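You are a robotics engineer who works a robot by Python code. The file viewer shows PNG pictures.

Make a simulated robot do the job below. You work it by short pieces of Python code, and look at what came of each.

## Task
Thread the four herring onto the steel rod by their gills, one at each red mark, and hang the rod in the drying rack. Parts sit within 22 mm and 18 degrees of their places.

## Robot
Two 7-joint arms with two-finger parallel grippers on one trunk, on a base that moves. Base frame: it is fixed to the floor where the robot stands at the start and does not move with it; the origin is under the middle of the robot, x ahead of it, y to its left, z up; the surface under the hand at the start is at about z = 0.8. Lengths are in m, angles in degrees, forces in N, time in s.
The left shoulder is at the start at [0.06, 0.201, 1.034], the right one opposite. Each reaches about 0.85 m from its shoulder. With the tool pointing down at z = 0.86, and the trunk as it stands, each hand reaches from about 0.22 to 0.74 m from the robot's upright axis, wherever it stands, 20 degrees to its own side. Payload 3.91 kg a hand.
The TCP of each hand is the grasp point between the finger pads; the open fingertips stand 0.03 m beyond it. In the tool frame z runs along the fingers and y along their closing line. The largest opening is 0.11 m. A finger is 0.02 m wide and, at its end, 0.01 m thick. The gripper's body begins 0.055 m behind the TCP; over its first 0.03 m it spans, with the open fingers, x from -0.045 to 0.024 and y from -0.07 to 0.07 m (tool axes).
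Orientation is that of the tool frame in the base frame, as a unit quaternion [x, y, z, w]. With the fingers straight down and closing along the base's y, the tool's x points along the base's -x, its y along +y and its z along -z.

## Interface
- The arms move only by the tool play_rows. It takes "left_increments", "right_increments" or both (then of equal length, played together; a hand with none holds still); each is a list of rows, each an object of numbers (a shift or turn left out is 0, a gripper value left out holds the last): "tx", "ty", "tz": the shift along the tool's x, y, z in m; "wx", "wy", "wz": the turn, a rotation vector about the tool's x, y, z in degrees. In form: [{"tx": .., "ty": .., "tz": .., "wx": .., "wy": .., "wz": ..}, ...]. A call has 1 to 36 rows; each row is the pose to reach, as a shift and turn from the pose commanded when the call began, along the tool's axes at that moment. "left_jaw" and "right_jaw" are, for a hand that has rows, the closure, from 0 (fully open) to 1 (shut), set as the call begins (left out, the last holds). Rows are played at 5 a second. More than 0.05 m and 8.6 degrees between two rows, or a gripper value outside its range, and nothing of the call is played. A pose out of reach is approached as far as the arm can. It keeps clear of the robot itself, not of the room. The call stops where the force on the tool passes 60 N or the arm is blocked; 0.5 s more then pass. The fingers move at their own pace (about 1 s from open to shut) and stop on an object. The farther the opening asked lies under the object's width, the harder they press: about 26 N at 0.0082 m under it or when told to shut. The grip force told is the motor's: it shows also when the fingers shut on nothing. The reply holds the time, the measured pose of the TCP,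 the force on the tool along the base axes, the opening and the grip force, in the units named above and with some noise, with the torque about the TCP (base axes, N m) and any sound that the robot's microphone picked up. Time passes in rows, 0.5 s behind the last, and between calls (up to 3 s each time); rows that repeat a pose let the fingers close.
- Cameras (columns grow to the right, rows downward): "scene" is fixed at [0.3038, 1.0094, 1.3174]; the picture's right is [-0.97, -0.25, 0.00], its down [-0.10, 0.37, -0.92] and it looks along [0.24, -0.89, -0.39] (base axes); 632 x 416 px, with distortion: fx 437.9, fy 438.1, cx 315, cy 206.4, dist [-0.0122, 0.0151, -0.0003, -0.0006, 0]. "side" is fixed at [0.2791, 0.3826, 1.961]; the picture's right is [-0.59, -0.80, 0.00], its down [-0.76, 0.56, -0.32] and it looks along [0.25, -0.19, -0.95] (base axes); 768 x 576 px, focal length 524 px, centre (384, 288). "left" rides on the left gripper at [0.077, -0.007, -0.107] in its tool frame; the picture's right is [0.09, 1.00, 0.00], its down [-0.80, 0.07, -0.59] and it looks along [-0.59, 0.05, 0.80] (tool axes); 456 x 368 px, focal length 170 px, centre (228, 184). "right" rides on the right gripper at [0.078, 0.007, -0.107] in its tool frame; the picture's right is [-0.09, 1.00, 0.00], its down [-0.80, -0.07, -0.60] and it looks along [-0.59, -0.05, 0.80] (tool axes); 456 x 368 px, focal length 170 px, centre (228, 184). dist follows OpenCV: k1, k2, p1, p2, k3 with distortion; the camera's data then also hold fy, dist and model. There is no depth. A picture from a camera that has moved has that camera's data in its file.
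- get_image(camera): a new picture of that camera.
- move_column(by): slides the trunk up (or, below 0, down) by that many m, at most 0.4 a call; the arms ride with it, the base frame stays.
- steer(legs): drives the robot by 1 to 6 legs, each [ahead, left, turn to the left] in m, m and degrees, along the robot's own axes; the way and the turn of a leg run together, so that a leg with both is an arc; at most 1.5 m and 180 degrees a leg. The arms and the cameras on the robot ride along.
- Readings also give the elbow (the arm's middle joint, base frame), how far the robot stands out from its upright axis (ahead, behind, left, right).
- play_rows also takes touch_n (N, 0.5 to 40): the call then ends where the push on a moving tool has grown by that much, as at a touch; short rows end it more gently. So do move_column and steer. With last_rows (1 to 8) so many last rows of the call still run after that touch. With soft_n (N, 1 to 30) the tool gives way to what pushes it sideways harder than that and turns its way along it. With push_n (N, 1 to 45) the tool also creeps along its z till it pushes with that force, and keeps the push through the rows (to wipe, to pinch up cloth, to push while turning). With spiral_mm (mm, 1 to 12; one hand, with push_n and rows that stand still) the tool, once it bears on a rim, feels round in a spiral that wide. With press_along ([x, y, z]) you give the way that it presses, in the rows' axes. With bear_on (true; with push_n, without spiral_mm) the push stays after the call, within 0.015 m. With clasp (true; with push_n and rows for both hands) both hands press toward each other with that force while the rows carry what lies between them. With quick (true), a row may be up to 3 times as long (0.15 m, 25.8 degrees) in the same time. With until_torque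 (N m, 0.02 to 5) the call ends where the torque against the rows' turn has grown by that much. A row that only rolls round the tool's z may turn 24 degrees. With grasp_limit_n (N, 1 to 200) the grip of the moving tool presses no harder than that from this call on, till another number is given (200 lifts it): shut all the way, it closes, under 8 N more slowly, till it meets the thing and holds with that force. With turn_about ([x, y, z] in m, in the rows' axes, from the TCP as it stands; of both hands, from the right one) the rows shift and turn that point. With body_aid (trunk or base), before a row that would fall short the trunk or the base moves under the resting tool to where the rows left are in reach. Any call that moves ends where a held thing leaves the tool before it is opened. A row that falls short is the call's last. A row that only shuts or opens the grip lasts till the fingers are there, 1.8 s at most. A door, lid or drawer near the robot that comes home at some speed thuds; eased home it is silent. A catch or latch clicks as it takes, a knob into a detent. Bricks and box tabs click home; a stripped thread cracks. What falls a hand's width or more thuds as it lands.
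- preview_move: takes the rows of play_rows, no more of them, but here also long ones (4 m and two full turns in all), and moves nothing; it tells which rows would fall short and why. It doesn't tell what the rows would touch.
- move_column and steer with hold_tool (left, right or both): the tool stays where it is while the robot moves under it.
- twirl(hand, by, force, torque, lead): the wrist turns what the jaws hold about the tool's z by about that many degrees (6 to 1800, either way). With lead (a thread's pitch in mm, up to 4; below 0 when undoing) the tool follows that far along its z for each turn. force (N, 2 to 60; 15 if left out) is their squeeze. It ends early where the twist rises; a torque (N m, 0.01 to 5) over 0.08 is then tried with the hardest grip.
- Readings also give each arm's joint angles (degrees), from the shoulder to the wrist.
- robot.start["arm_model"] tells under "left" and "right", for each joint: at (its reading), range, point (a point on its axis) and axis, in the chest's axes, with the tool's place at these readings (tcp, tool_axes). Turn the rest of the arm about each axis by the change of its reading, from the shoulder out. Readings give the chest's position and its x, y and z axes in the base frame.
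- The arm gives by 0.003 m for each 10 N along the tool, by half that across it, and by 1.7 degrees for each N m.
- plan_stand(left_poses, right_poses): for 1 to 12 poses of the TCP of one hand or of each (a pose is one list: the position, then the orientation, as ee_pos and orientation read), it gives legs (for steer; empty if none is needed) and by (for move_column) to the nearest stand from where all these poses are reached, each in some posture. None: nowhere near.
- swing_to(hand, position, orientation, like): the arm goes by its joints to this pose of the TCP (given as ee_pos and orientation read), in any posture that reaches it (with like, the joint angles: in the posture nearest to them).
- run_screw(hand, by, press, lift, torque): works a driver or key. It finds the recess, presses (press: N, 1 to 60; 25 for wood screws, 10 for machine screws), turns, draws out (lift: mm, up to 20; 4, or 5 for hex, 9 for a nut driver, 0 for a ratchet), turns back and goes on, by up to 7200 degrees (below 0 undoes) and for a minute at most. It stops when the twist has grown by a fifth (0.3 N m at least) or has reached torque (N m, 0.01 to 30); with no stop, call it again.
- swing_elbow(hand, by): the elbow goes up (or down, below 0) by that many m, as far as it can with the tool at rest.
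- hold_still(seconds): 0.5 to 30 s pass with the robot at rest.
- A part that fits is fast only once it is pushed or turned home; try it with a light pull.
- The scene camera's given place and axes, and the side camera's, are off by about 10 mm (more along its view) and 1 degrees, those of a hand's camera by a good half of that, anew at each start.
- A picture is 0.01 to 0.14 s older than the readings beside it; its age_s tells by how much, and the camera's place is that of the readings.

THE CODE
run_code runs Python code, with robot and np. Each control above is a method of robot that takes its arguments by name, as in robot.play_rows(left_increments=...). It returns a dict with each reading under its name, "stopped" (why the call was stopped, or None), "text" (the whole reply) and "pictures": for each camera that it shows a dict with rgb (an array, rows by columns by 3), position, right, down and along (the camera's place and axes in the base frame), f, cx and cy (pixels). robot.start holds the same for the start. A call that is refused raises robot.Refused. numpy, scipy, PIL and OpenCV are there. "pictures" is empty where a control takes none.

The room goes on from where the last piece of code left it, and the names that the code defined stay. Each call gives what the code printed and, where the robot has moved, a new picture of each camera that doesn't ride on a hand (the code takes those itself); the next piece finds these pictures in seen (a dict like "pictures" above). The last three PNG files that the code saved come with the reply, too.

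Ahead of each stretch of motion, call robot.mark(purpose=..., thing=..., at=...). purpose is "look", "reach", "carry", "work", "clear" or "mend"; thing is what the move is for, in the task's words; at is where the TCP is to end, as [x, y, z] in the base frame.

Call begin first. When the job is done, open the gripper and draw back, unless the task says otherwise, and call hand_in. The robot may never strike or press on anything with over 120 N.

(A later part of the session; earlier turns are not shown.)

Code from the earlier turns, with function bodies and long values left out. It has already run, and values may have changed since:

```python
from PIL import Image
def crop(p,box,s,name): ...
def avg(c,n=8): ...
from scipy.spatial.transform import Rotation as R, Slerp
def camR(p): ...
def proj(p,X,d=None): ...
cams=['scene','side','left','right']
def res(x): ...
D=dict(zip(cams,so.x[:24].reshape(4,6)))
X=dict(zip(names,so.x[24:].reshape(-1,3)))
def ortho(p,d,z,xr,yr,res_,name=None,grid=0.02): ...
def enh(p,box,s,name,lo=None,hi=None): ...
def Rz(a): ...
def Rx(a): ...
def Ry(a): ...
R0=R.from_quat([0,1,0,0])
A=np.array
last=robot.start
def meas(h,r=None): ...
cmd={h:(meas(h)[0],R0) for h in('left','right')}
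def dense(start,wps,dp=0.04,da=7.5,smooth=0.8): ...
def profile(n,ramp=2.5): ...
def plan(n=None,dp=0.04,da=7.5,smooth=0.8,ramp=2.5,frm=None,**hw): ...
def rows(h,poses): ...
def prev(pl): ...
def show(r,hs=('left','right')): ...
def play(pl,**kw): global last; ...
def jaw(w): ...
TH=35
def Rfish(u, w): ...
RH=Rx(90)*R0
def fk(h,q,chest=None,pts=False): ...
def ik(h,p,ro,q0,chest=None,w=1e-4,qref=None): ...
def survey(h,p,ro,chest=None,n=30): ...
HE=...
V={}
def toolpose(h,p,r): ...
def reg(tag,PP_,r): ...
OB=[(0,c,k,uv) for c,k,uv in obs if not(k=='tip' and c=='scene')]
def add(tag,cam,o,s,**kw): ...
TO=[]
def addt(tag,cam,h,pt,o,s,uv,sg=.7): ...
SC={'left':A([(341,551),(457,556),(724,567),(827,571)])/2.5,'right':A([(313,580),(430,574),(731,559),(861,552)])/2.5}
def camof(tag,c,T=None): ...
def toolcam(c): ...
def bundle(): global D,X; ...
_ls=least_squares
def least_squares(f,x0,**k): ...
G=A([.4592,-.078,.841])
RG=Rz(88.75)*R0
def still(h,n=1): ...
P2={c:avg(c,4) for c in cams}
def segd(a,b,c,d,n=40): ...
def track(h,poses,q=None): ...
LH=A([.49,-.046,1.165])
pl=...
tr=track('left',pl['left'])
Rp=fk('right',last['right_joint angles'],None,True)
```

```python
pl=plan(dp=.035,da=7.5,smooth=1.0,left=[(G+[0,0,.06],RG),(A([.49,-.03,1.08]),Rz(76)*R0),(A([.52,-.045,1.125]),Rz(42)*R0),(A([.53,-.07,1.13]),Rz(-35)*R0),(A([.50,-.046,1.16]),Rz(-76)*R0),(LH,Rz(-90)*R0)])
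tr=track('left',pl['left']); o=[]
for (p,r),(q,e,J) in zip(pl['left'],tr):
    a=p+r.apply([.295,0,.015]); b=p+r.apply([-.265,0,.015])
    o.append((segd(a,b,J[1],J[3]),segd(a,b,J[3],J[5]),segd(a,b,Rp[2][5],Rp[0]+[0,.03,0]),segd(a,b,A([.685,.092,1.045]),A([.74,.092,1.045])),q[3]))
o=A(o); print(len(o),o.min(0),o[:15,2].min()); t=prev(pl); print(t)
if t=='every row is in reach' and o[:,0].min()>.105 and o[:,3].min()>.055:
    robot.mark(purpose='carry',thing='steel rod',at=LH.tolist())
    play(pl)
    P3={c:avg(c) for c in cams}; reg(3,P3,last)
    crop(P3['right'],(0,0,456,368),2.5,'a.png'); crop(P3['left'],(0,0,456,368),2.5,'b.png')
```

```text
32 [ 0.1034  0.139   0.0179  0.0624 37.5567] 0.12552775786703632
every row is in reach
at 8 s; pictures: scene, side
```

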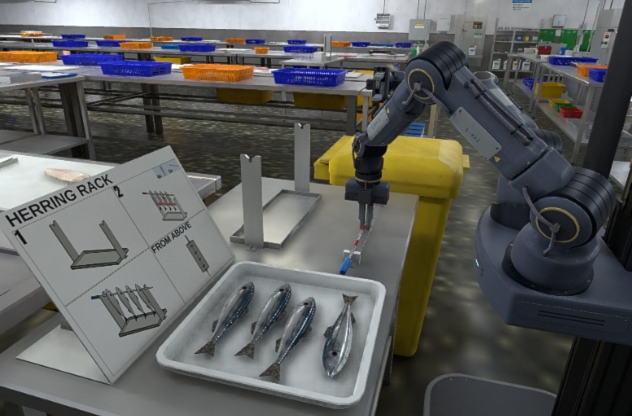

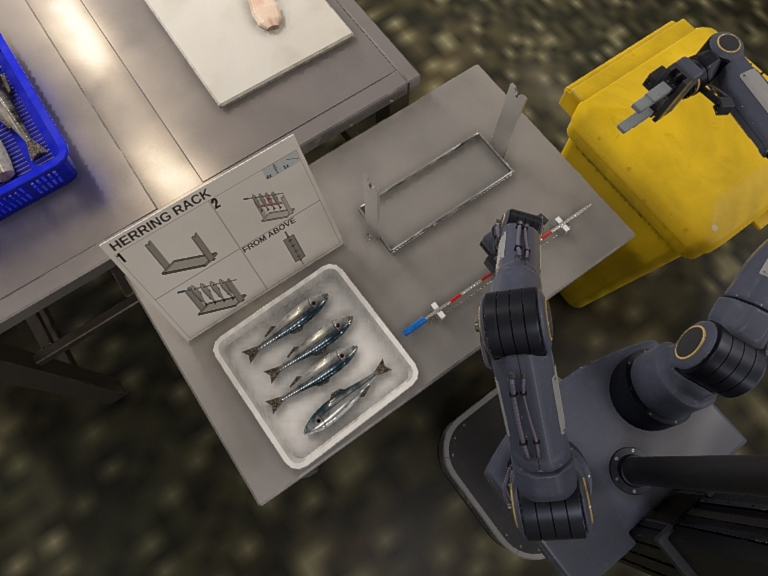

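```python
pl=plan(dp=.035,da=7.5,smooth=1.0,left=[(G+[0,0,.06],RG),(A([.485,-.06,1.08]),Rz(74)*R0),(A([.515,-.07,1.125]),Rz(42)*R0),(A([.525,-.095,1.125]),Rz(-10)*R0),(A([.525,-.09,1.125]),Rz(-45)*R0),(A([.50,-.046,1.16]),Rz(-76)*R0),(LH,Rz(-90)*R0)])
tr=track('left',pl['left']); o=[]
for (p,r),(q,e,J) in zip(pl['left'],tr):
    a=p+r.apply([.295,0,.015]); b=p+r.apply([-.265,0,.015])
    qr=q.copy(); qr[2]-=60; q2,_=ik('left',p,r,q,qref=qr); J2=fk('left',q2,None,True)[2]
    o.append((segd(a,b,J[1],J[3]),segd(a,b,J2[1],J2[3]),segd(a,b,Rp[2][5],Rp[0]+[0,.03,0]),segd(a,b,A([.685,.092,1.045]),A([.74,.092,1.045])),q[3]))
o=A(o); print(len(o),o.min(0),o[:15,2].min()); t=prev(pl); print(t)
if t=='every row is in reach' and o[:,0].min()>.105 and o[:,1].min()>.08 and o[:,3].min()>.055 and o[:15,2].min()>.1:
    robot.mark(purpose='carry',thing='steel rod',at=LH.tolist())
    play(pl)
    P3={c:avg(c) for c in cams}; reg(3,P3,last)
    crop(P3['right'],(0,0,456,368),2.5,'a.png'); crop(P3['left'],(0,0,456,368),2.5,'b.png')
```

```text
32 [ 0.1071  0.1222  0.0179  0.0595 33.8426] 0.12807789135977266
every row is in reach
t 14.5 stopped: None | chest [0.0031, -0.0021, 1.0334] []
  left [ 0.4907 -0.0452  1.1654] err mm [0.7 0.8 0.4] deg [0.24 0.08 0.16] F [0.1, -0.2, -2.0] T [0.11, -0.01, 0.03] open 0.0063 25.0 
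     J [-24.4, 48.6, 38.1, 45.9, -40.8, 107.4, -41.3] elb [0.2921, 0.1793, 1.2801]
  right [ 0.4881 -0.3567  1.1509] err mm [-0.4 -0.9  0.4] deg [ 0.   -0.24 -0.08] F [-0.1, -0.5, -0.2] T [-0.01, -0.01, -0.05] open 0.0505 0.1 
     J [63.3, 52.5, 69.8, 57.7, 22.1, 101.6, 1.1] elb [0.18, -0.5034, 1.1449]
  extra {"left joints allow a turn about the tool's z of": [130.0, -230.0]}
at 14 s; pictures: scene, side, a.png, b.png
```

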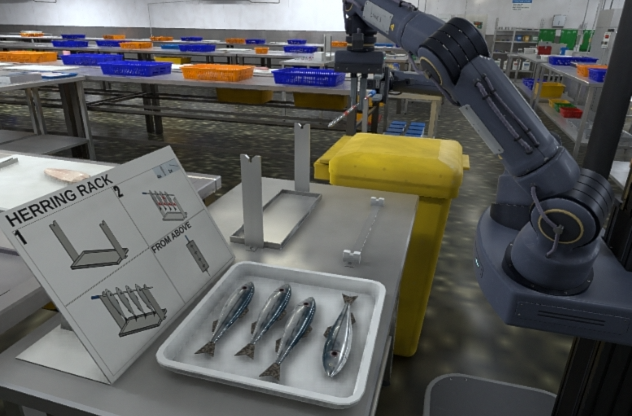

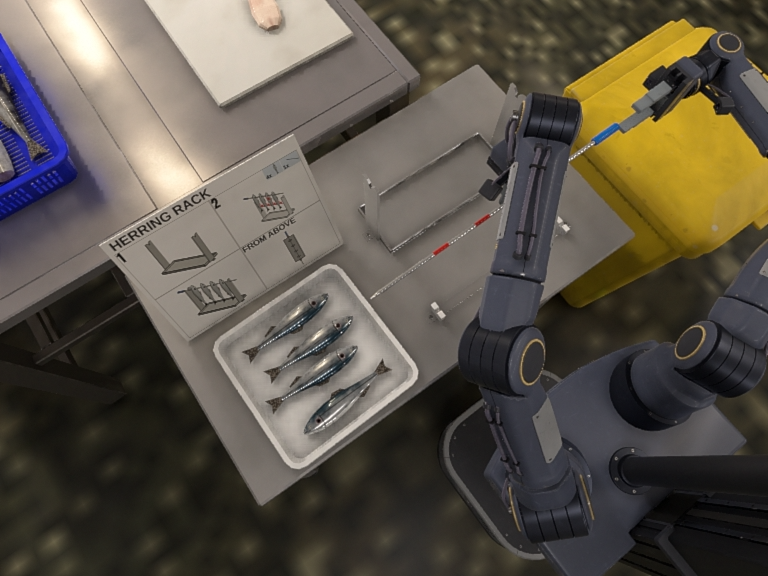

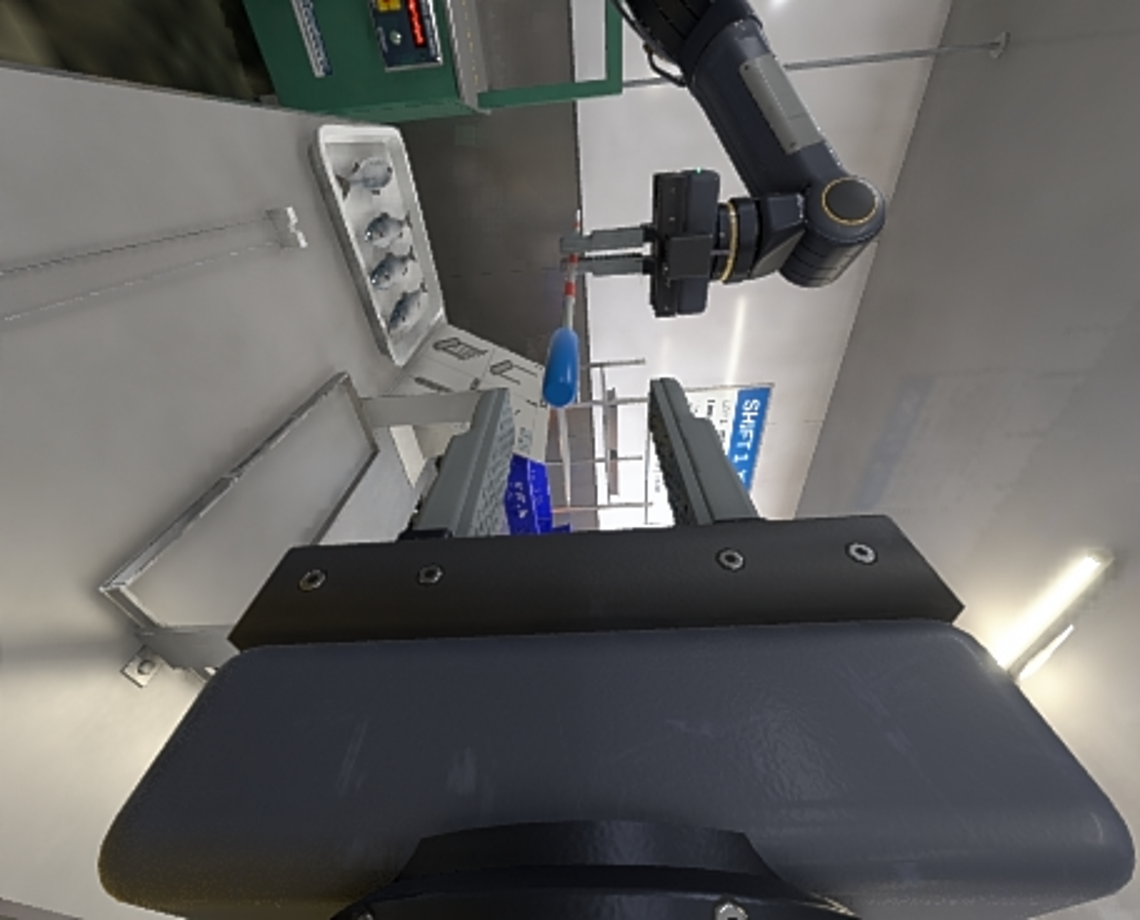

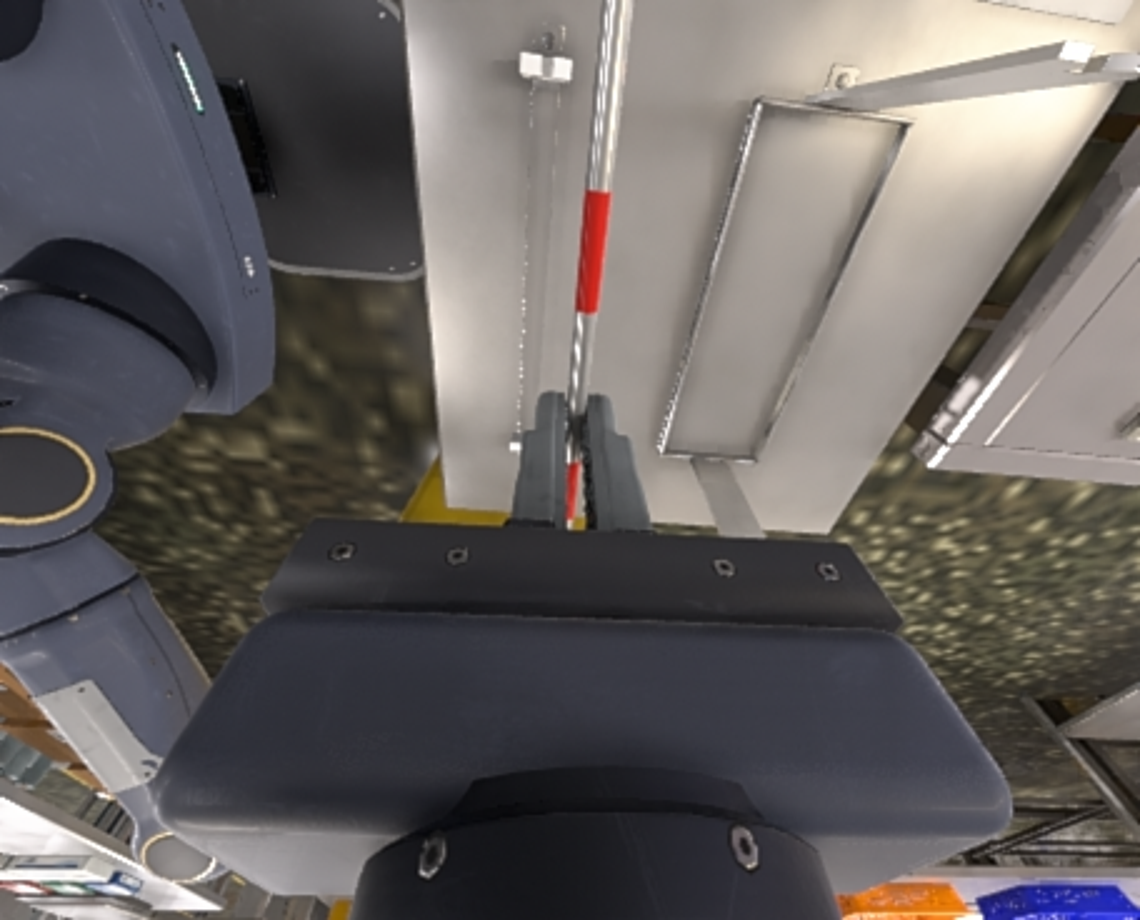

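```python
enh(P3['right'],(190,70,290,180),10,'a.png',0,255)
im=Image.new('RGB',(1300,1300))
def sub(p,box,s):
    i=Image.fromarray(p['rgb']).crop(box); return i.resize((int(i.width*s),int(i.height*s)),Image.LANCZOS)
im.paste(sub(P3['side'],(560,90,680,170),8),(0,0)); im.paste(sub(P3['side'],(360,200,510,310),6),(0,640)); im.save('b.png')
im=Image.new('RGB',(1300,1100)); im.paste(sub(P3['scene'],(315,80,405,135),12),(0,0)); im.paste(sub(P3['left'],(290,0,456,60),7),(0,670)); im.save('c.png')
```

```text
at 14 s; pictures: a.png, b.png, c.png
```

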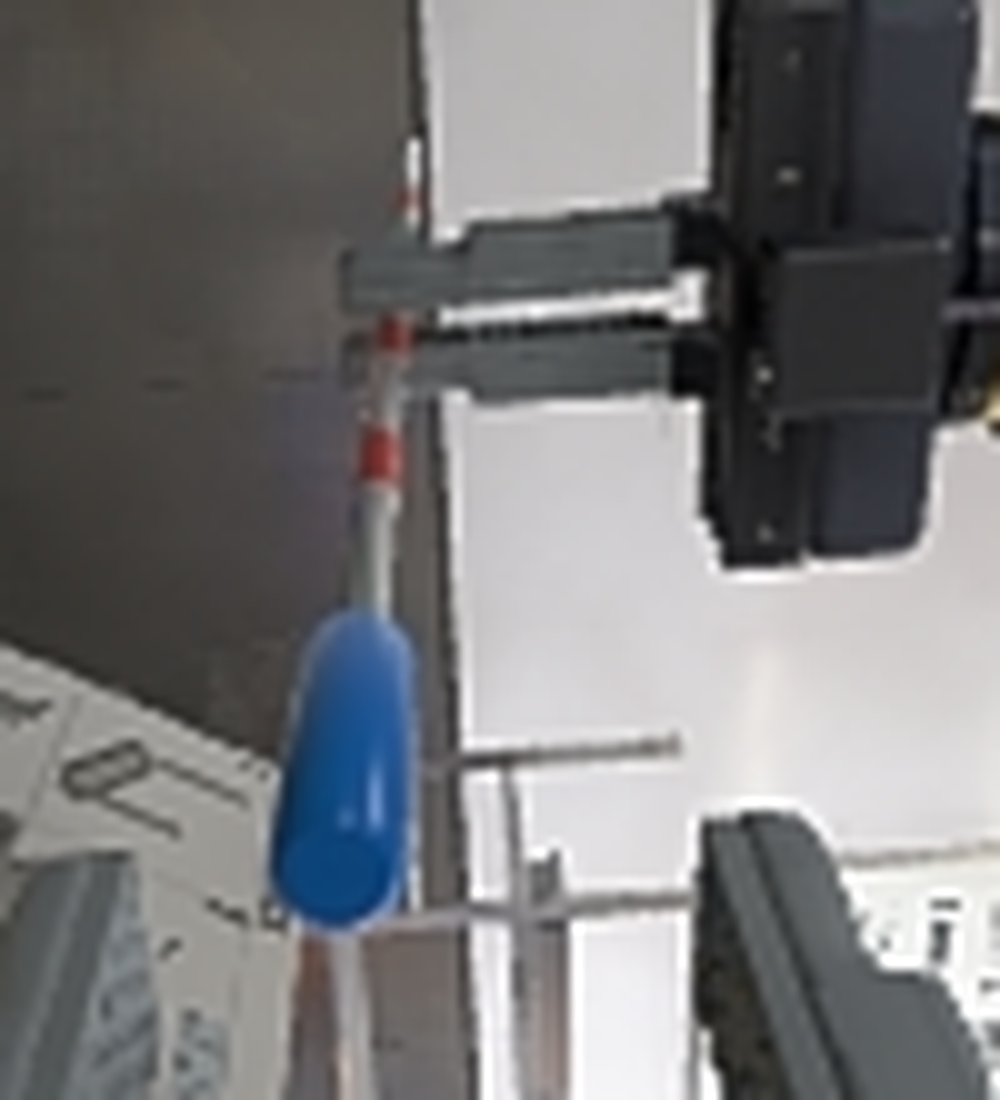

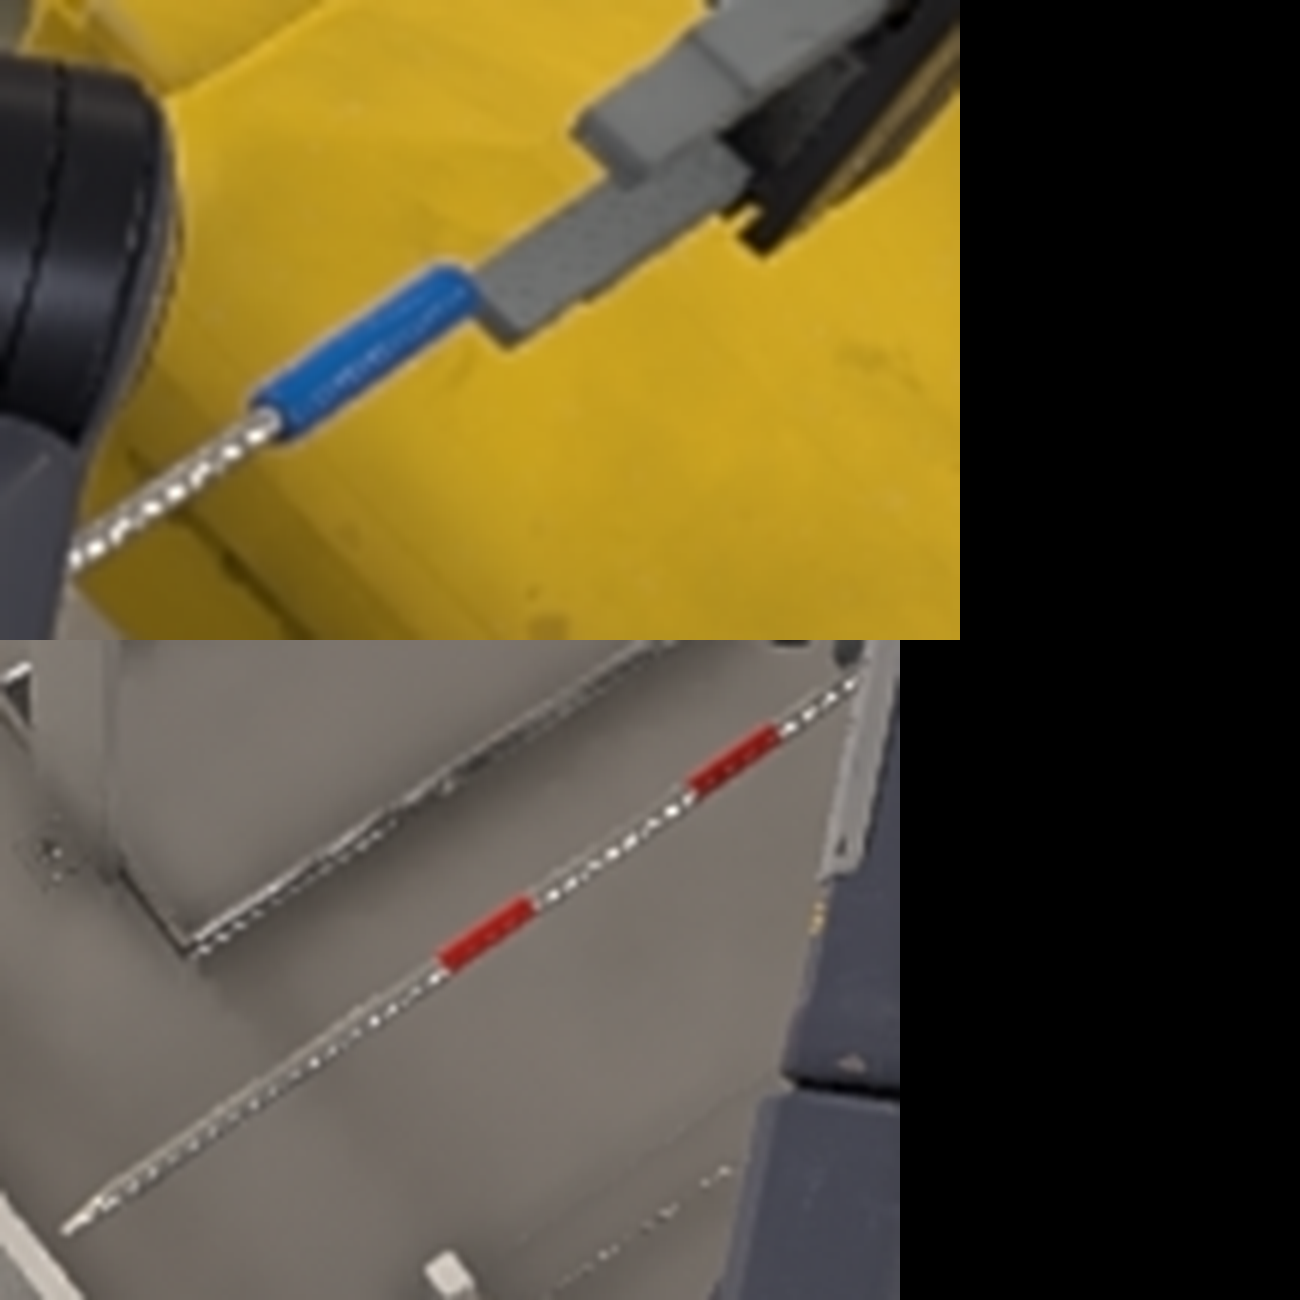

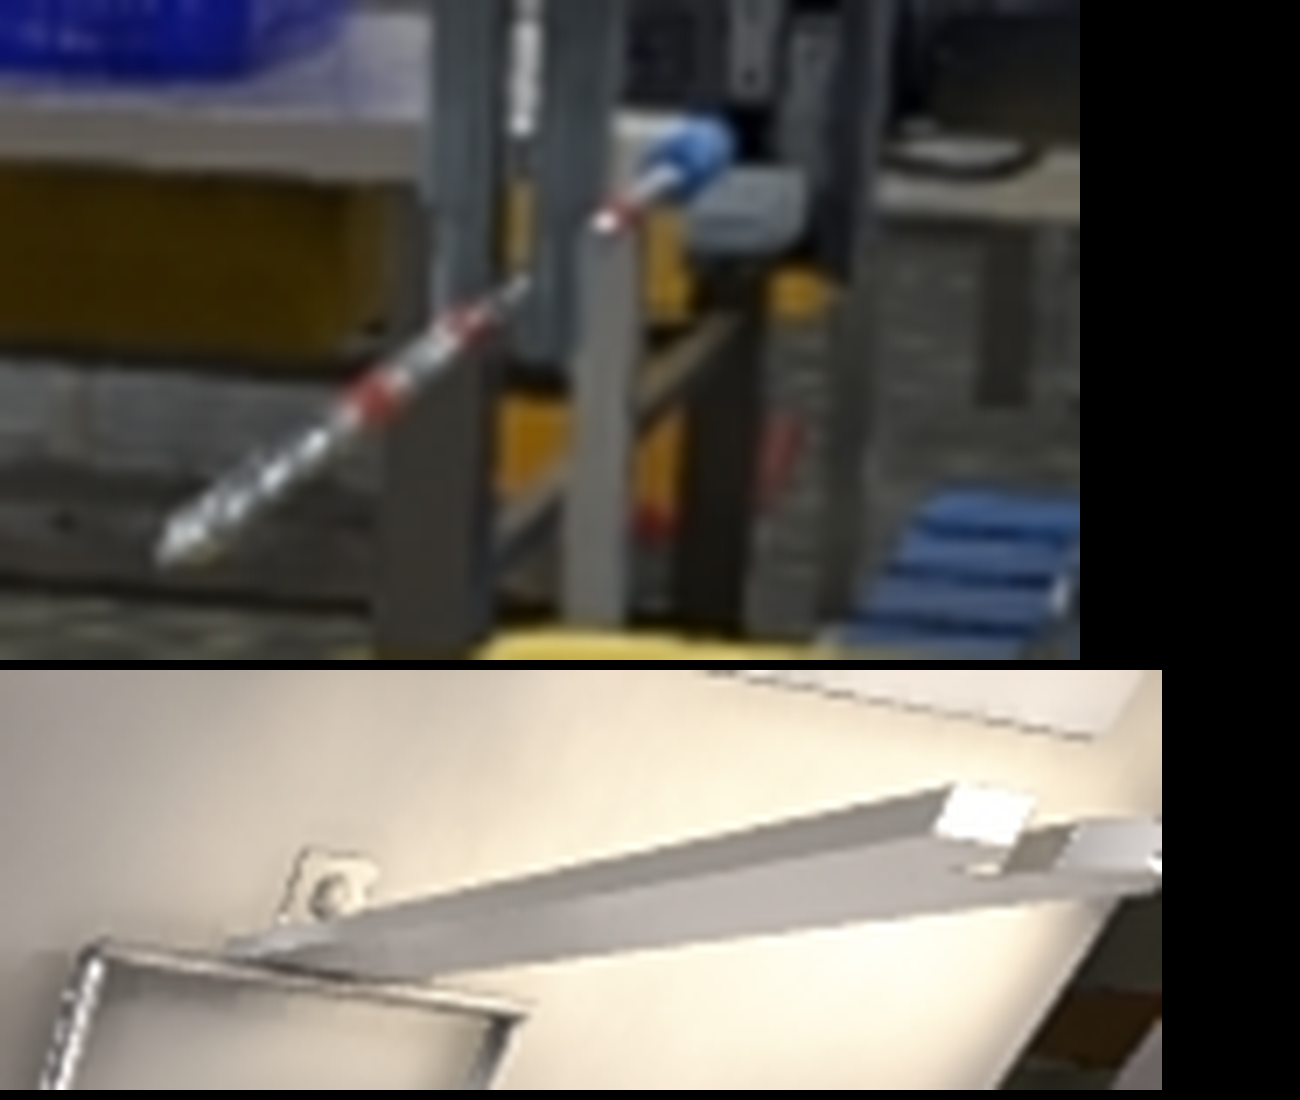

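```python
SS=dict(he=-.03,hs=.03,m1=.115,m2=.205,m3=.295,m4=.385,tip=.53)
for i in '1234': SS['m'+i+'a']=SS['m'+i]-.0153; SS['m'+i+'b']=SS['m'+i]+.0153
RO=[(t,'rest',c,k,uv,.35 if k not in('he','tip') else .8) for t,c,k,uv in OB if k in SS]
OB[:]=[o for o in OB if o[2] not in SS]
def addr(tag,rid,cam,o,s,sg=.35,**kw):
    for k,v in kw.items(): RO.append((tag,rid,cam,k,A(o)+A(v)/s,sg))
addr(2,'rest','left',(0,0),2.5,.7,m3b=(597,190),m3a=(587,311))
addr(3,3,'left',(0,0),2.5,.7,m3b=(598,192),m3a=(587,313))
addr(3,3,'right',(190,70),10,he=(336,872),m1=(381,456),m2=(395,330),m4=(410,198),tip=(413,135))
addr(3,3,'side',(560,90),8,.5,he=(465,283),hs=(270,420))
addr(3,3,'side',(360,200),6,m3=(733,761-640),m4=(487,936-640),tip=(60,1233-640))
addr(3,3,'scene',(315,80),12,m4=(372,398),m3=(468,327),tip=(158,562),hs=(674,170))
add(3,'left',(290,0),7,c3=(95,945-670),c4=(524,1017-670),nL=(1018,852-670))
add(3,'left',(0,0),2.5,c2=(660,455),c1=(755,462),T1=(829,531),T2=(447,507))
addt(3,'right','left',(0,0,.03),(190,70),10,(343,322),.5)
addt(3,'scene','left',(0,0,.03),(315,80),12,(512,362),.8)
RP={'rest':A([.464,.157,.826,-90-1.3,0]),3:A([.49,-.28,1.145,90,1])}
def rodpt(rp,s):
    a,e=np.radians(rp[3:5]); return rp[:3]+np.multiply.outer(s,A([np.cos(a)*np.cos(e),np.sin(a)*np.cos(e),np.sin(e)]))
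SCW=A([.018,-.06,.049,.027])
def bundle():
    global D,X,SCW
    names=sorted({o[2] for o in OB}); tags=sorted({o[0] for o in OB}|{o[0] for o in TO}|{o[0] for o in RO}); rids=list(RP)
    nt=len(tags)*12; nr=len(rids)*5; grp={}; rg={}
    for t,c,k,uv in OB: grp.setdefault((t,c),[]).append((names.index(k),uv))
    for t,rid,c,k,uv,sg in RO: rg.setdefault((t,c,rid),[]).append((k,uv,sg))
    def un(x):
        D=dict(zip(cams,x[:24].reshape(4,6))); sc=x[24:31]; e=x[31:31+nt].reshape(-1,2,6)
        T={t:{h:(V[t]['T'][h][0]+e[i,j,:3],R.from_rotvec(e[i,j,3:])*V[t]['T'][h][1]) for j,h in enumerate(('left','right'))} for i,t in enumerate(tags)}
        return D,sc,e,T,dict(zip(rids,x[31+nt:31+nt+nr].reshape(-1,5)*[1,1,1,100,100])),x[31+nt+nr:].reshape(-1,3)
    def sv(k,sc): return SS[k]*(1+sc[5])+(sc[4] if k=='tip' else 0)+(sc[6] if k[0]=='m' else 0)
    def res(x,verbose=False):
        D,sc,e,T,rp,Xa=un(x); r=[]; C={}
        def cm(t,c):
            if (t,c) not in C: C[t,c]=camof(t,c,T[t])
            return C[t,c]
        for (t,c),l in grp.items():
            d=proj(cm(t,c),Xa[[i for i,_ in l]],D[c])-A([u for _,u in l]); r.append((d/.4).ravel())
            if verbose and np.abs(d).max()>1: print(t,c,[(names[i],dd.round(1).tolist()) for (i,_),dd in zip(l,d) if np.abs(dd).max()>1])
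        for (t,c,rid),l in rg.items():
            d=proj(cm(t,c),rodpt(rp[rid],A([sv(k,sc) for k,_,_ in l])),D[c])-A([u for _,u,_ in l]); r.append((d/A([s for _,_,s in l])[:,None]).ravel())
            if verbose and np.abs(d).max()>.7: print(t,c,[(k[0],dd.round(1).tolist()) for k,dd in zip(l,d) if np.abs(dd).max()>.7])
        for t,c,h,pt,uv,sg in TO:
            d=proj(cm(t,c),T[t][h][0]+T[t][h][1].apply(pt),D[c])-uv; r.append(d/sg)
            if verbose and np.abs(d).max()>1: print('tool',t,c,h,d.round(1))
        S=A([[sc[0],y,sc[1]] for y in(-sc[2],-sc[3],sc[3],sc[2])])
        for c in HE: r.append(((proj(TC[c],S,D[c])-SC[c])/.5).ravel())
        for c in cams: r.append(D[c]/((1 if c in('scene','side') else .6)*A([.007,.007,.014,.014,.014,.014])))
        r.append((e/A([.0008]*3+[.002]*3)).ravel()); r.append(sc[4:7]/[.01,.01,.003])
        return np.concatenate(r)
    x0=np.r_[np.concatenate([D[c] for c in cams]),SCW,0,0,0,np.zeros(nt),np.concatenate([RP[k]/[1,1,1,100,100] for k in rids]),np.concatenate([X[k] for k in names])]
    so=_ls(res,x0,x_scale=.001,max_nfev=5); so=_ls(res,so.x,loss='soft_l1',x_scale=.001,max_nfev=10)
    D,sc,e,T,rp,Xa=un(so.x); X=dict(zip(names,Xa)); RP.update(rp); SCW=sc[:4]
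    for t in tags: V[t]['Tf']=T[t]
    for c in cams: print(c,D[c])
    print('sc',sc,'cost',so.cost); res(so.x,True)
TC={c:toolcam(c) for c in HE}
import time; t0=time.time(); bundle(); print(time.time()-t0)
print(RP,V[3]['Tf']['right'][0],V[3]['Tf']['left'][0]); print({k:X[k] for k in ['g1','g2','g3','g4','n4','ta4','tb4','nL','nR']})
```

```text
scene [-0.0011 -0.0064  0.0104  0.0031 -0.009  -0.0184]
side [ 0.0048 -0.      0.0009 -0.002  -0.0017 -0.0004]
left [-0.0027 -0.0008 -0.0121 -0.0007  0.006   0.0139]
right [-0.0031  0.0006 -0.0018 -0.0072 -0.0052 -0.0064]
sc [ 0.0186 -0.06    0.0486  0.0267  0.002  -0.0024  0.0004] cost 84.20882303325645
0 side [('nL', [0.0, -1.3]), ('c4', [0.1, -1.0])]
1 side [('T2', [-1.1, -0.7])]
3 left [('T1', [-0.3, 1.4])]
0 side [('he', [-0.4, 1.0])]
1 left [('m3a', [-0.1, -0.8])]
1 right [('m4a', [-0.8, -0.1])]
3 left [('m3b', [0.1, 1.5])]
3 right [('m2', [-0.1, 0.9])]
tool 1 left left [1.3 0.1]
tool 1 right left [2.4 0.4]
tool 1 right left [ 1.6 -0.2]
1.8407750129699707
{'rest': array([  0.4651,   0.1564,   0.8259, -91.3038,   0.0768]), 3: array([ 0.4912, -0.2798,  1.1429, 90.1705,  1.2771])} [ 0.4883 -0.3566  1.1506] [ 0.4913 -0.0446  1.165 ]
{'g1': array([0.6434, 0.3069, 0.8264]), 'g2': array([0.5689, 0.2921, 0.8256]), 'g3': array([0.5079, 0.3236, 0.8257]), 'g4': array([0.4238, 0.442 , 0.826 ]), 'n4': array([0.4204, 0.482 , 0.8153]), 'ta4': array([0.4516, 0.2548, 0.8159]), 'tb4': array([0.4196, 0.2534, 0.8151]), 'nL': array([0.7147, 0.0905, 1.0229]), 'nR': array([ 0.7033, -0.2881,  1.0218])}
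at 14 s; pictures: none, as the robot has not moved
```

```python
H=A([.4912,-.2775,1.1432]); RHh=Rz(.17)*Rx(1.3)*RH
robot.mark(purpose='reach',thing='steel rod',at=H.tolist())
play(plan(dp=.02,right=[(H-[0,.055,0],RHh),(H,RHh)]))
p=avg('right',3); s=avg('side',3)
im=Image.new('RGB',(1500,800)); im.paste(sub(p,(170,70,300,230),5),(0,0)); im.paste(sub(s,(560,80,680,180),7),(650,0)); im.save('a.png')
```

```text
t 16.4 stopped: None | chest [0.0031, -0.002, 1.0334] []
  left [ 0.491 -0.045  1.165] err mm [1. 1. 0.] deg [0.24 0.08 0.32] F [0.4, -0.1, -1.5] T [0.1, -0.01, -0.03] open 0.0063 25.4 
     J [-24.4, 48.7, 38.1, 45.9, -40.8, 107.4, -41.2] elb [0.2873, 0.179, 1.2798]
  right [ 0.49   -0.2762  1.1439] err mm [-1.2  1.3  0.7] deg [-0.17  0.08 -0.25] F [0.1, 0.2, -0.1] T [0.0, 0.0, 0.0] open 0.0505 0.0 
     J [63.2, 50.1, 70.4, 73.2, 24.7, 87.5, -2.9] elb [0.1776, -0.4924, 1.1567]
  extra {"right joints allow a turn about the tool's z of": [190.0, -220.0]}
at 16 s; pictures: scene, side, a.png
```

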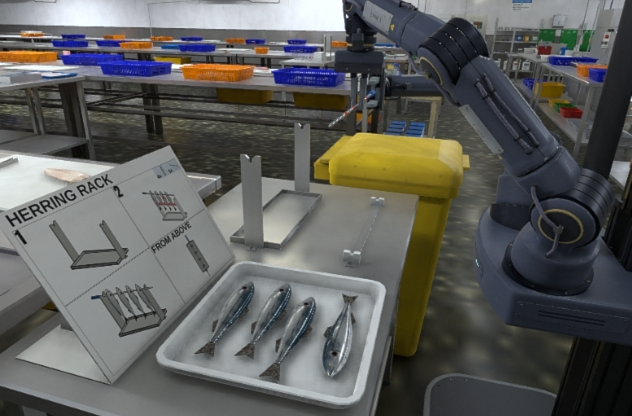

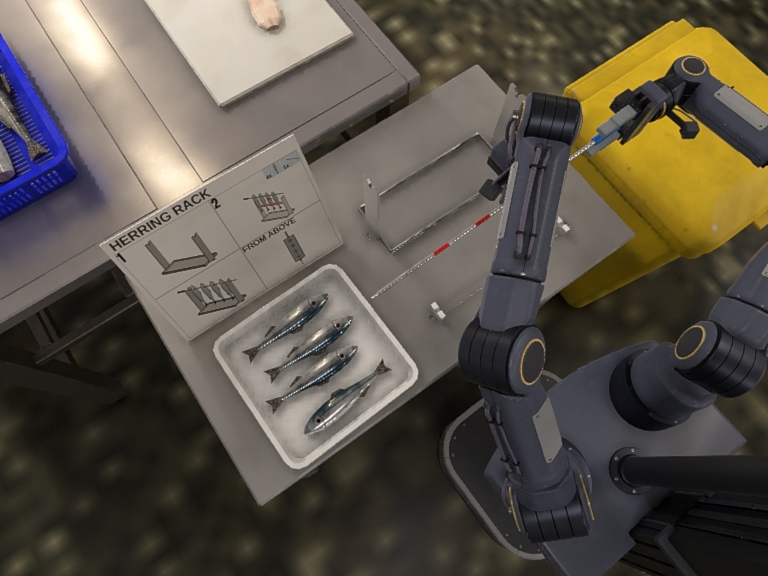

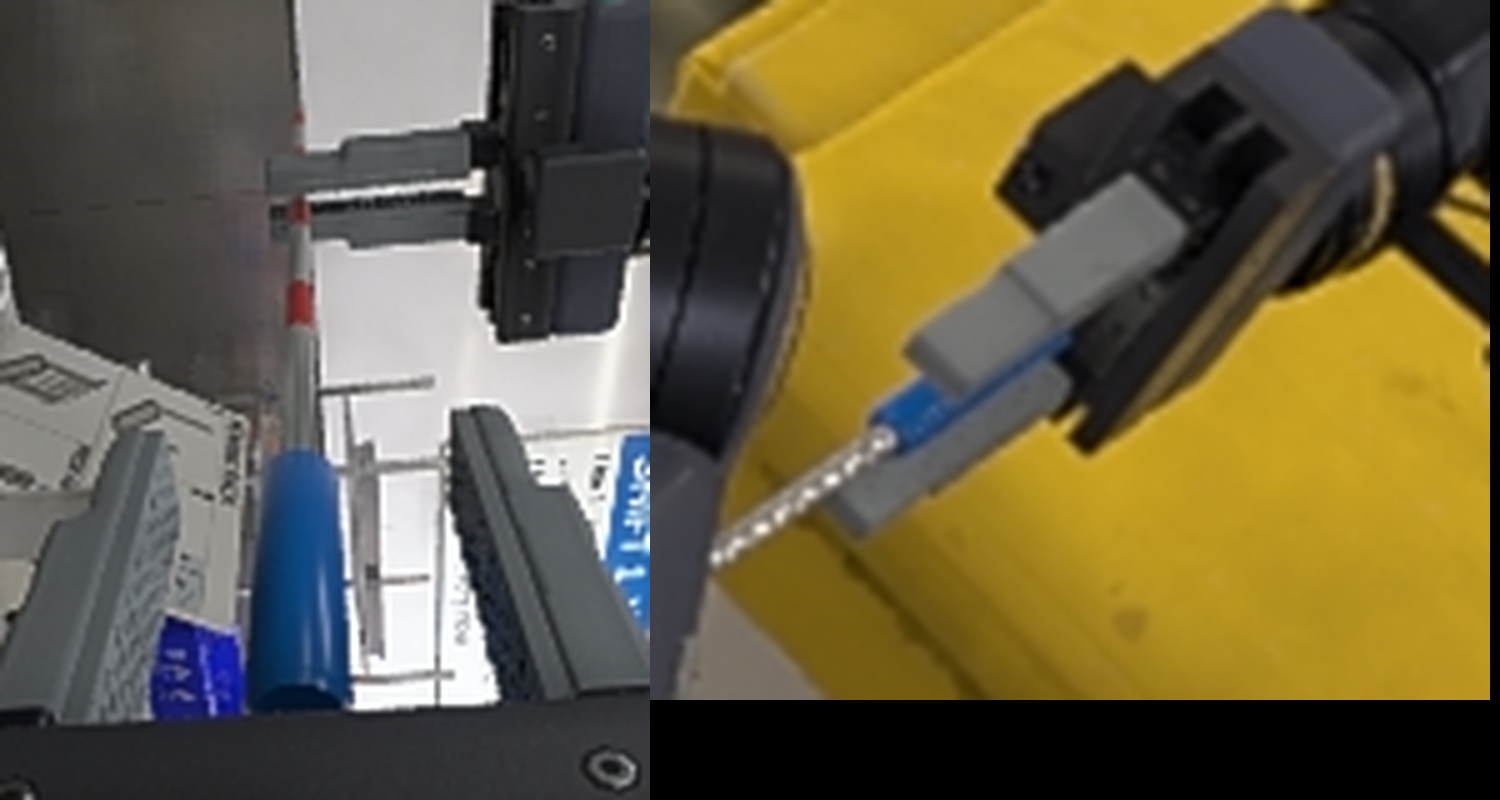

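```python
play(still('right'),right_jaw=1)
if 0.01<last['right_opening']<0.02:
    robot.mark(purpose='clear',thing='steel rod',at=cmd['left'][0].tolist())
    play(still('left'),left_jaw=jaw(0.064))
P4={c:avg(c) for c in cams}; reg(4,P4,last)
def rodviews(PP_,name='a.png'):
    im=Image.new('RGB',(1600,1250)); im.paste(sub(PP_['right'],(205,80,255,220),8),(0,0)); im.paste(sub(PP_['side'],(350,110,630,320),4),(410,0)); im.paste(sub(PP_['scene'],(315,85,405,135),8),(410,845)); im.save(name)
rodviews(P4)
```

```text
t 17.3 stopped: None | chest [0.0031, -0.002, 1.0334] []
  left [ 0.491  -0.0447  1.1654] err mm [1.  1.3 0.4] deg [-0.    0.16  0.32] F [-0.4, -0.1, -1.1] T [0.03, 0.02, -0.05] open 0.0063 25.9 
     J [-24.4, 48.7, 38.1, 45.8, -40.7, 107.4, -41.3] elb [0.2922, 0.1784, 1.2799]
  right [ 0.4901 -0.2761  1.1435] err mm [-1.1  1.4  0.3] deg [-0.33 -0.   -0.01] F [0.6, 0.4, -0.4] T [-0.14, -0.01, -0.05] open 0.0142 25.8 
     J [63.0, 50.2, 70.3, 72.9, 24.5, 87.8, -3.0] elb [0.1781, -0.492, 1.156]
  extra {'left_mean force': [-0.36, 0.2, -1.17], 'right_mean force': [0.14, 0.09, 0.1], "right joints allow a turn about the tool's z of": [190.0, -220.0]}
t 19.1 stopped: None | chest [0.0031, -0.002, 1.0334] []
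  left [ 0.4912 -0.045   1.1658] err mm [1.2 1.  0.8] deg [0.24 0.4  0.08] F [0.4, 0.2, 0.9] T [0.02, -0.01, 0.0] open 0.0639 0.0 
     J [-24.3, 48.7, 38.1, 45.9, -40.7, 107.5, -41.6] elb [0.2922, 0.1784, 1.2799]
  right [ 0.4905 -0.2757  1.1442] err mm [-0.7  1.8  1. ] deg [-0.49  0.08  0.07] F [0.3, -0.2, -0.4] T [-0.26, -0.01, -0.01] open 0.0142 25.7 
     J [62.9, 50.1, 70.3, 72.9, 24.4, 87.8, -2.9] elb [0.1756, -0.4946, 1.1603]
  extra {'left_mean force': [-0.03, 0.29, -0.01], 'right_mean force': [0.02, -0.07, -0.07], "left joints allow a turn about the tool's z of": [130.0, -230.0]}
at 19 s; pictures: scene, side, a.png
```

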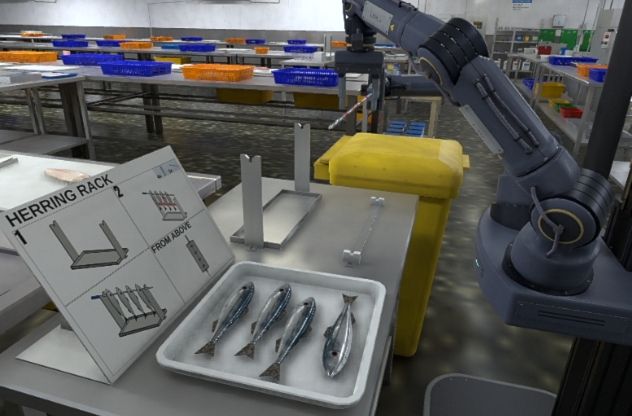

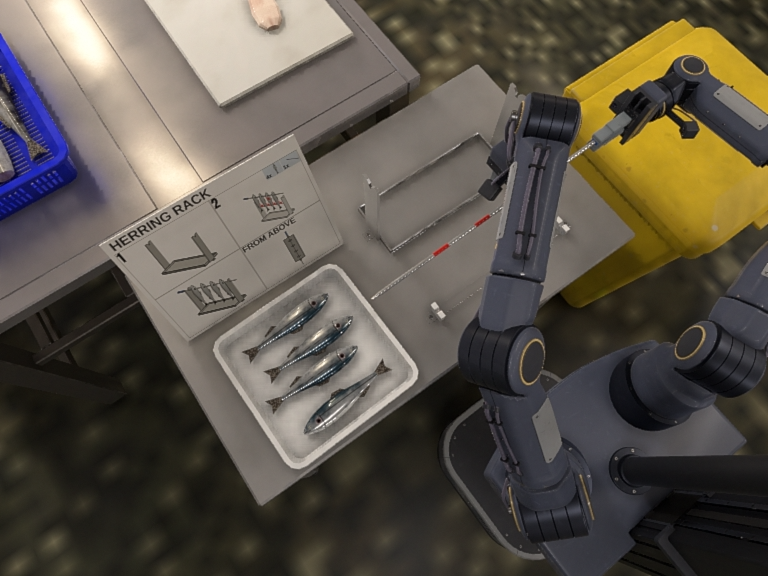

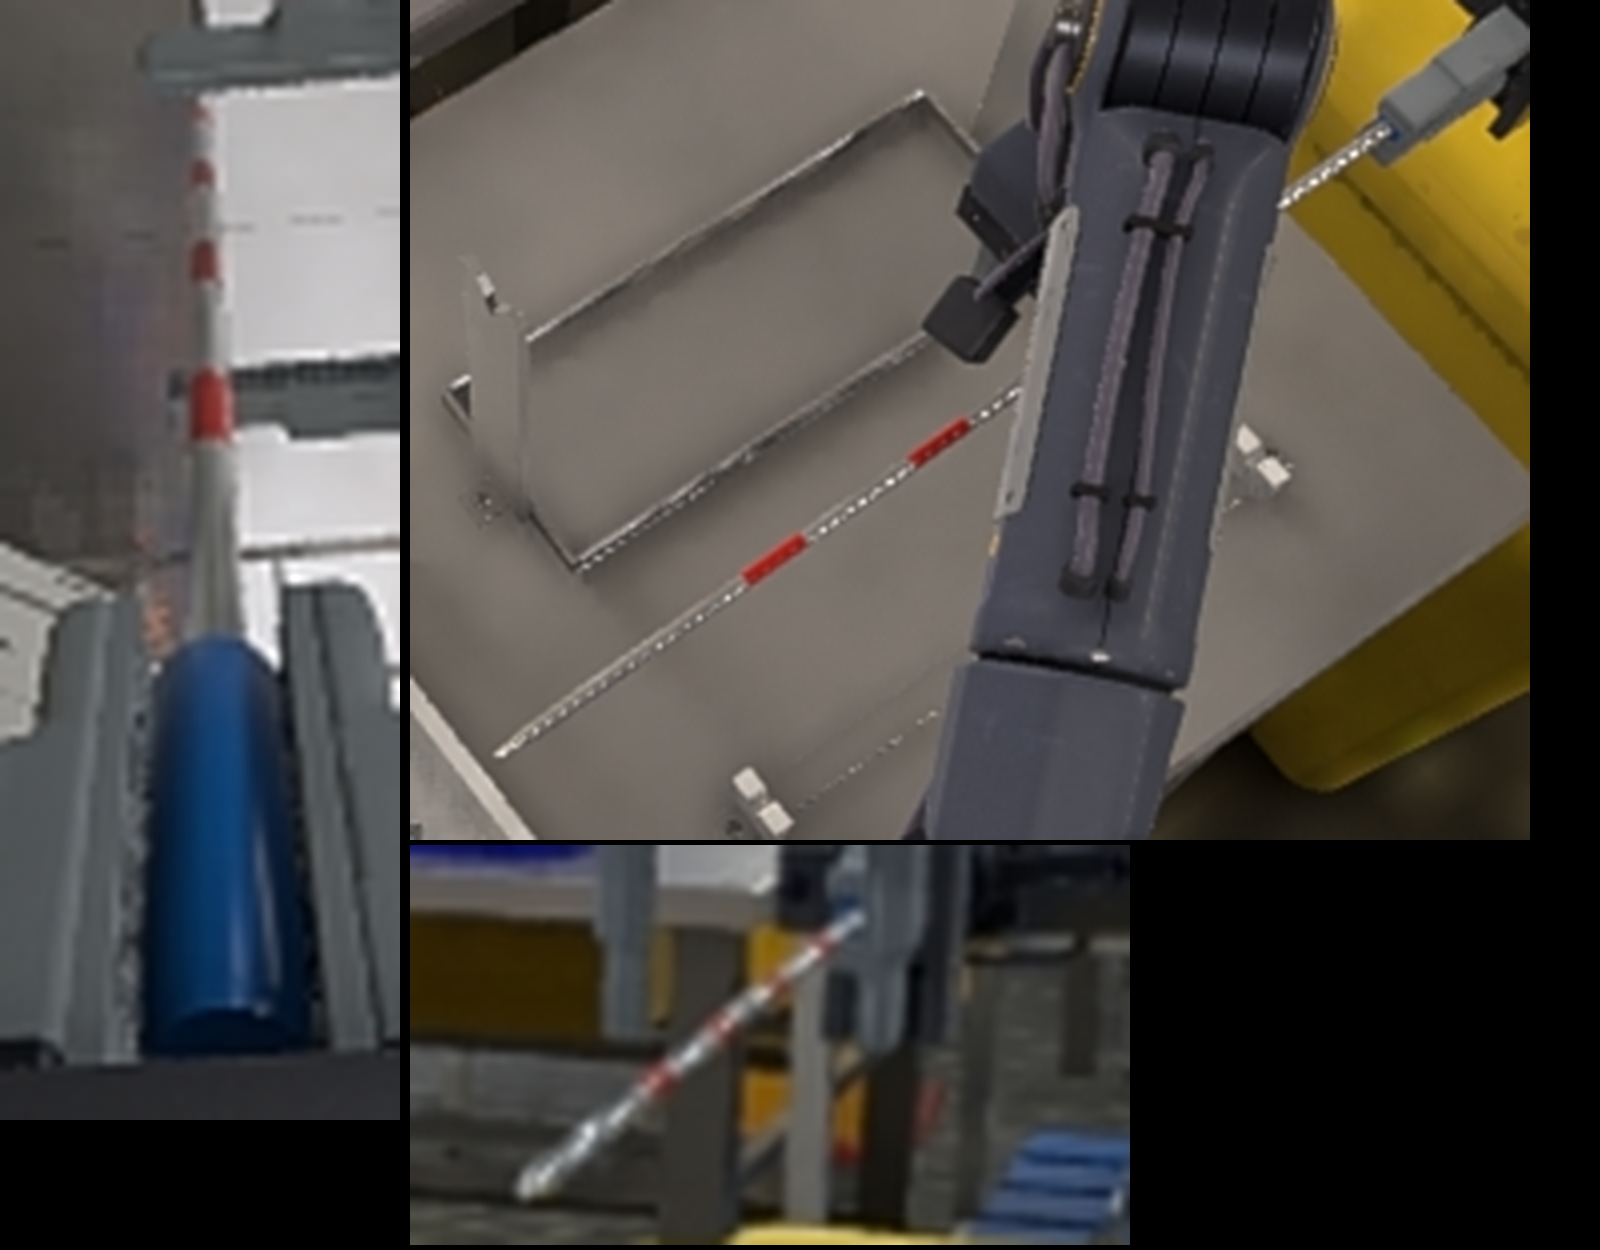

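```python
RP[4]=A([.4912,-.2798,1.143,90.1,.8])
addr(4,4,'right',(205,80),8,m1=(211,408),m2=(204,262),m3=(202,173),m4=(200,112))
addr(4,4,'side',(350,110),4,m3=(939-410,443),m4=(774-410,561),tip=(493-410,757))
addr(4,4,'scene',(315,85),8,m4=(658-410,1083-845),m3=(720-410,1030-845),m1=(823-410,945-845),tip=(517-410,1197-845))
addr(4,4,'side',(350,110),4,.6,hs=(1388-410,130))
bundle(); print(RP[4],rodpt(RP[4],.531))
def fishframe(i):
    n=X['n%d'%i]; t=(X['ta%d'%i]+X['tb%d'%i])/2; u=n-t; u[2]=0; u/=np.linalg.norm(u)
    g=X['g%d'%i].copy(); g[2]=(n[2]+2*t[2])/3; return g,u
def grasp(i,back=.049,dz=.0207):
    g,u=fishframe(i); return g-u*back+[0,0,dz],Rfish(u,[0,0,1])
def box(x,y,z,n=4): return A([[a,b,c] for a in np.linspace(*x,n) for b in np.linspace(*y,n+3) for c in np.linspace(*z,n)])
def handpts(w=.06): return np.r_[box((-.024,.024),(-.07,.07),(-.095,-.05)),box((-.045,-.02),(-.02,.02),(-.095,-.06)),box((.068,.102),(-.022,.008),(-.135,-.1),3),box((-.01,.01),(w/2,w/2+.016),(-.05,.03),5),box((-.01,.01),(-w/2-.016,-w/2),(-.05,.03),5)]
def ptseg(Pp,c,d):
    v=d-c; s=np.clip((Pp-c)@v/(v@v),0,1)[:,None]; return np.linalg.norm(Pp-c-s*v,axis=1).min()
def check(pl,rp,hung=(),fish=False,w=.06,every=1):
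    segs=[(rodpt(rp,0.),rodpt(rp,.531),.004)]+[(rodpt(rp,s)+[0,0,.025],rodpt(rp,s)-[0,0,.18],.015) for s in hung]
    s_,c_=np.sin(np.radians(TH)),np.cos(np.radians(TH)); ut=A([c_,0,s_]); wt=A([s_,0,-c_])
    for k,((p,r),(q,e,J)) in enumerate(zip(pl['left'],track('left',pl['left']))):
        if k%every and k!=len(pl['left'])-1: continue
        Hp=p+r.apply(handpts(w)); no=p+r.apply(ut*.089-wt*.0207); ta=p+r.apply(-ut*.141-wt*.0207)
        print(k,p.round(3),'arm %.3f hand %.3f'%(min(min(segd(a,b,J[1],J[3])-.055,segd(a,b,J[3],J[5])-.055,segd(a,b,J[5],p+r.apply([0,0,-.11]))-.04)-rr for a,b,rr in segs),min(ptseg(Hp,a,b)-rr for a,b,rr in segs)),
          ('fish %.3f z %.3f'%(min(segd(no,ta,a,b)-rr for a,b,rr in segs),min(no[2],ta[2])) if fish else ''),'low %.3f'%min(Hp[:,2].min(),J[5][2]-.06),q.round(0),'' if e<3e-3 else 'IK!')
g4,r4=grasp(4); print(g4)
pre=g4+[-.001,.012,.06]
pl=plan(dp=.04,smooth=1.2,left=[(LH+[0,.05,.04],Rz(-90)*R0),(A([.45,.33,1.19]),Rz(-88)*R0),(A([.43,.43,1.08]),Rz(-86)*Rx(10)*Rz(-4)*Rz(4)*R0 if False else Rx(8)*Rz(-86)*R0),(A([.426,.425,.96]),Rx(22)*Rz(-85)*R0),(pre,r4)])
check(pl,RP[4]); print(prev(pl))
```

```text
scene [-0.0007 -0.0067  0.0108  0.0029 -0.0094 -0.0178]
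side [ 0.0047  0.0005  0.0009 -0.0015 -0.0017 -0.0003]
left [-0.0027 -0.0009 -0.0122 -0.0011  0.0061  0.014 ]
right [-0.0031  0.0005 -0.0018 -0.008  -0.005  -0.0064]
sc [ 0.0185 -0.0599  0.0487  0.0268  0.0015 -0.0023  0.0003] cost 87.79662061885598
0 side [('nL', [0.1, -1.3])]
1 side [('T2', [-1.2, -0.7])]
3 left [('T1', [-0.3, 1.4])]
0 side [('he', [-0.4, 0.9])]
1 left [('m3a', [-0.1, -0.7])]
1 right [('m4a', [-0.7, -0.1])]
3 left [('m3b', [0.1, 1.4])]
3 right [('m2', [-0.1, 0.9])]
tool 1 left left [1.4 0.2]
tool 1 right left [2.4 0.4]
tool 1 right left [ 1.5 -0.2]
[ 0.4906 -0.2802  1.1448 90.1139  0.5605] [0.4895 0.2507 1.1499]
[0.427  0.393  0.8363]
0 [ 0.49  -0.04   1.169] arm 0.088 hand 0.027  low 1.139 [-23.  48.  38.  47. -40. 107. -42.] 
1 [ 0.489 -0.02   1.18 ] arm 0.099 hand 0.025  low 1.150 [-22.  45.  39.  48. -40. 108. -43.] 
2 [0.487 0.014 1.194] arm 0.112 hand 0.028  low 1.164 [-18.  42.  39.  50. -39. 109. -46.] 
3 [0.484 0.051 1.2  ] arm 0.118 hand 0.028  low 1.170 [-14.  37.  40.  53. -38. 109. -48.] 
4 [0.479 0.089 1.201] arm 0.119 hand 0.026  low 1.171 [ -8.  33.  40.  58. -36. 108. -52.] 
5 [0.475 0.128 1.199] arm 0.117 hand 0.021  low 1.169 [ -2.  29.  40.  62. -35. 107. -56.] 
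6 [0.47  0.167 1.197] arm 0.116 hand 0.017  low 1.167 [  3.  25.  40.  64. -33. 106. -60.] 
7 [0.465 0.206 1.196] arm 0.114 hand 0.013  low 1.166 [  9.  22.  39.  66. -32. 105. -66.] 
8 [0.46  0.245 1.193] arm 0.112 hand 0.009  low 1.163 [ 14.  19.  38.  67. -31. 104. -72.] 
9 [0.456 0.283 1.189] arm 0.112 hand 0.021  low 1.159 [ 20.  17.  37.  68. -30. 103. -77.] 
10 [0.451 0.318 1.179] arm 0.115 hand 0.056  low 1.149 [ 24.  16.  35.  69. -30. 101. -83.] 
11 [0.446 0.35  1.161] arm 0.116 hand 0.086  low 1.130 [ 29.  14.  34.  72. -30.  97. -87.] 
12 [0.44  0.377 1.136] arm 0.116 hand 0.089  low 1.105 [ 32.  13.  32.  76. -31.  92. -89.] 
13 [0.436 0.4   1.106] arm 0.118 hand 0.101  low 1.075 [ 35.  13.  30.  80. -33.  86. -91.] 
14 [0.432 0.417 1.074] arm 0.118 hand 0.110  low 1.042 [ 37.  13.  29.  85. -36.  80. -90.] 
15 [0.429 0.424 1.038] arm 0.107 hand 0.115  low 1.006 [ 37.  15.  27.  91. -41.  74. -86.] 
16 [0.428 0.425 1.   ] arm 0.076 hand 0.128  low 0.968 [ 36.  17.  25.  97. -49.  68. -78.] 
17 [0.427 0.42  0.962] arm 0.049 hand 0.151  low 0.930 [ 33.  21.  23. 102. -58.  65. -68.] 
18 [0.426 0.413 0.925] arm 0.037 hand 0.177  low 0.894 [ 29.  26.  20. 106. -69.  65. -55.] 
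19 [0.426 0.407 0.904] arm 0.045 hand 0.173  low 0.873 [ 26.  30.  18. 107. -74.  66. -48.] 
20 [0.426 0.405 0.896] arm 0.049 hand 0.173  low 0.866 [ 25.  32.  18. 108. -76.  67. -46.] 
every row is in reach
at 19 s; pictures: scene, side
```

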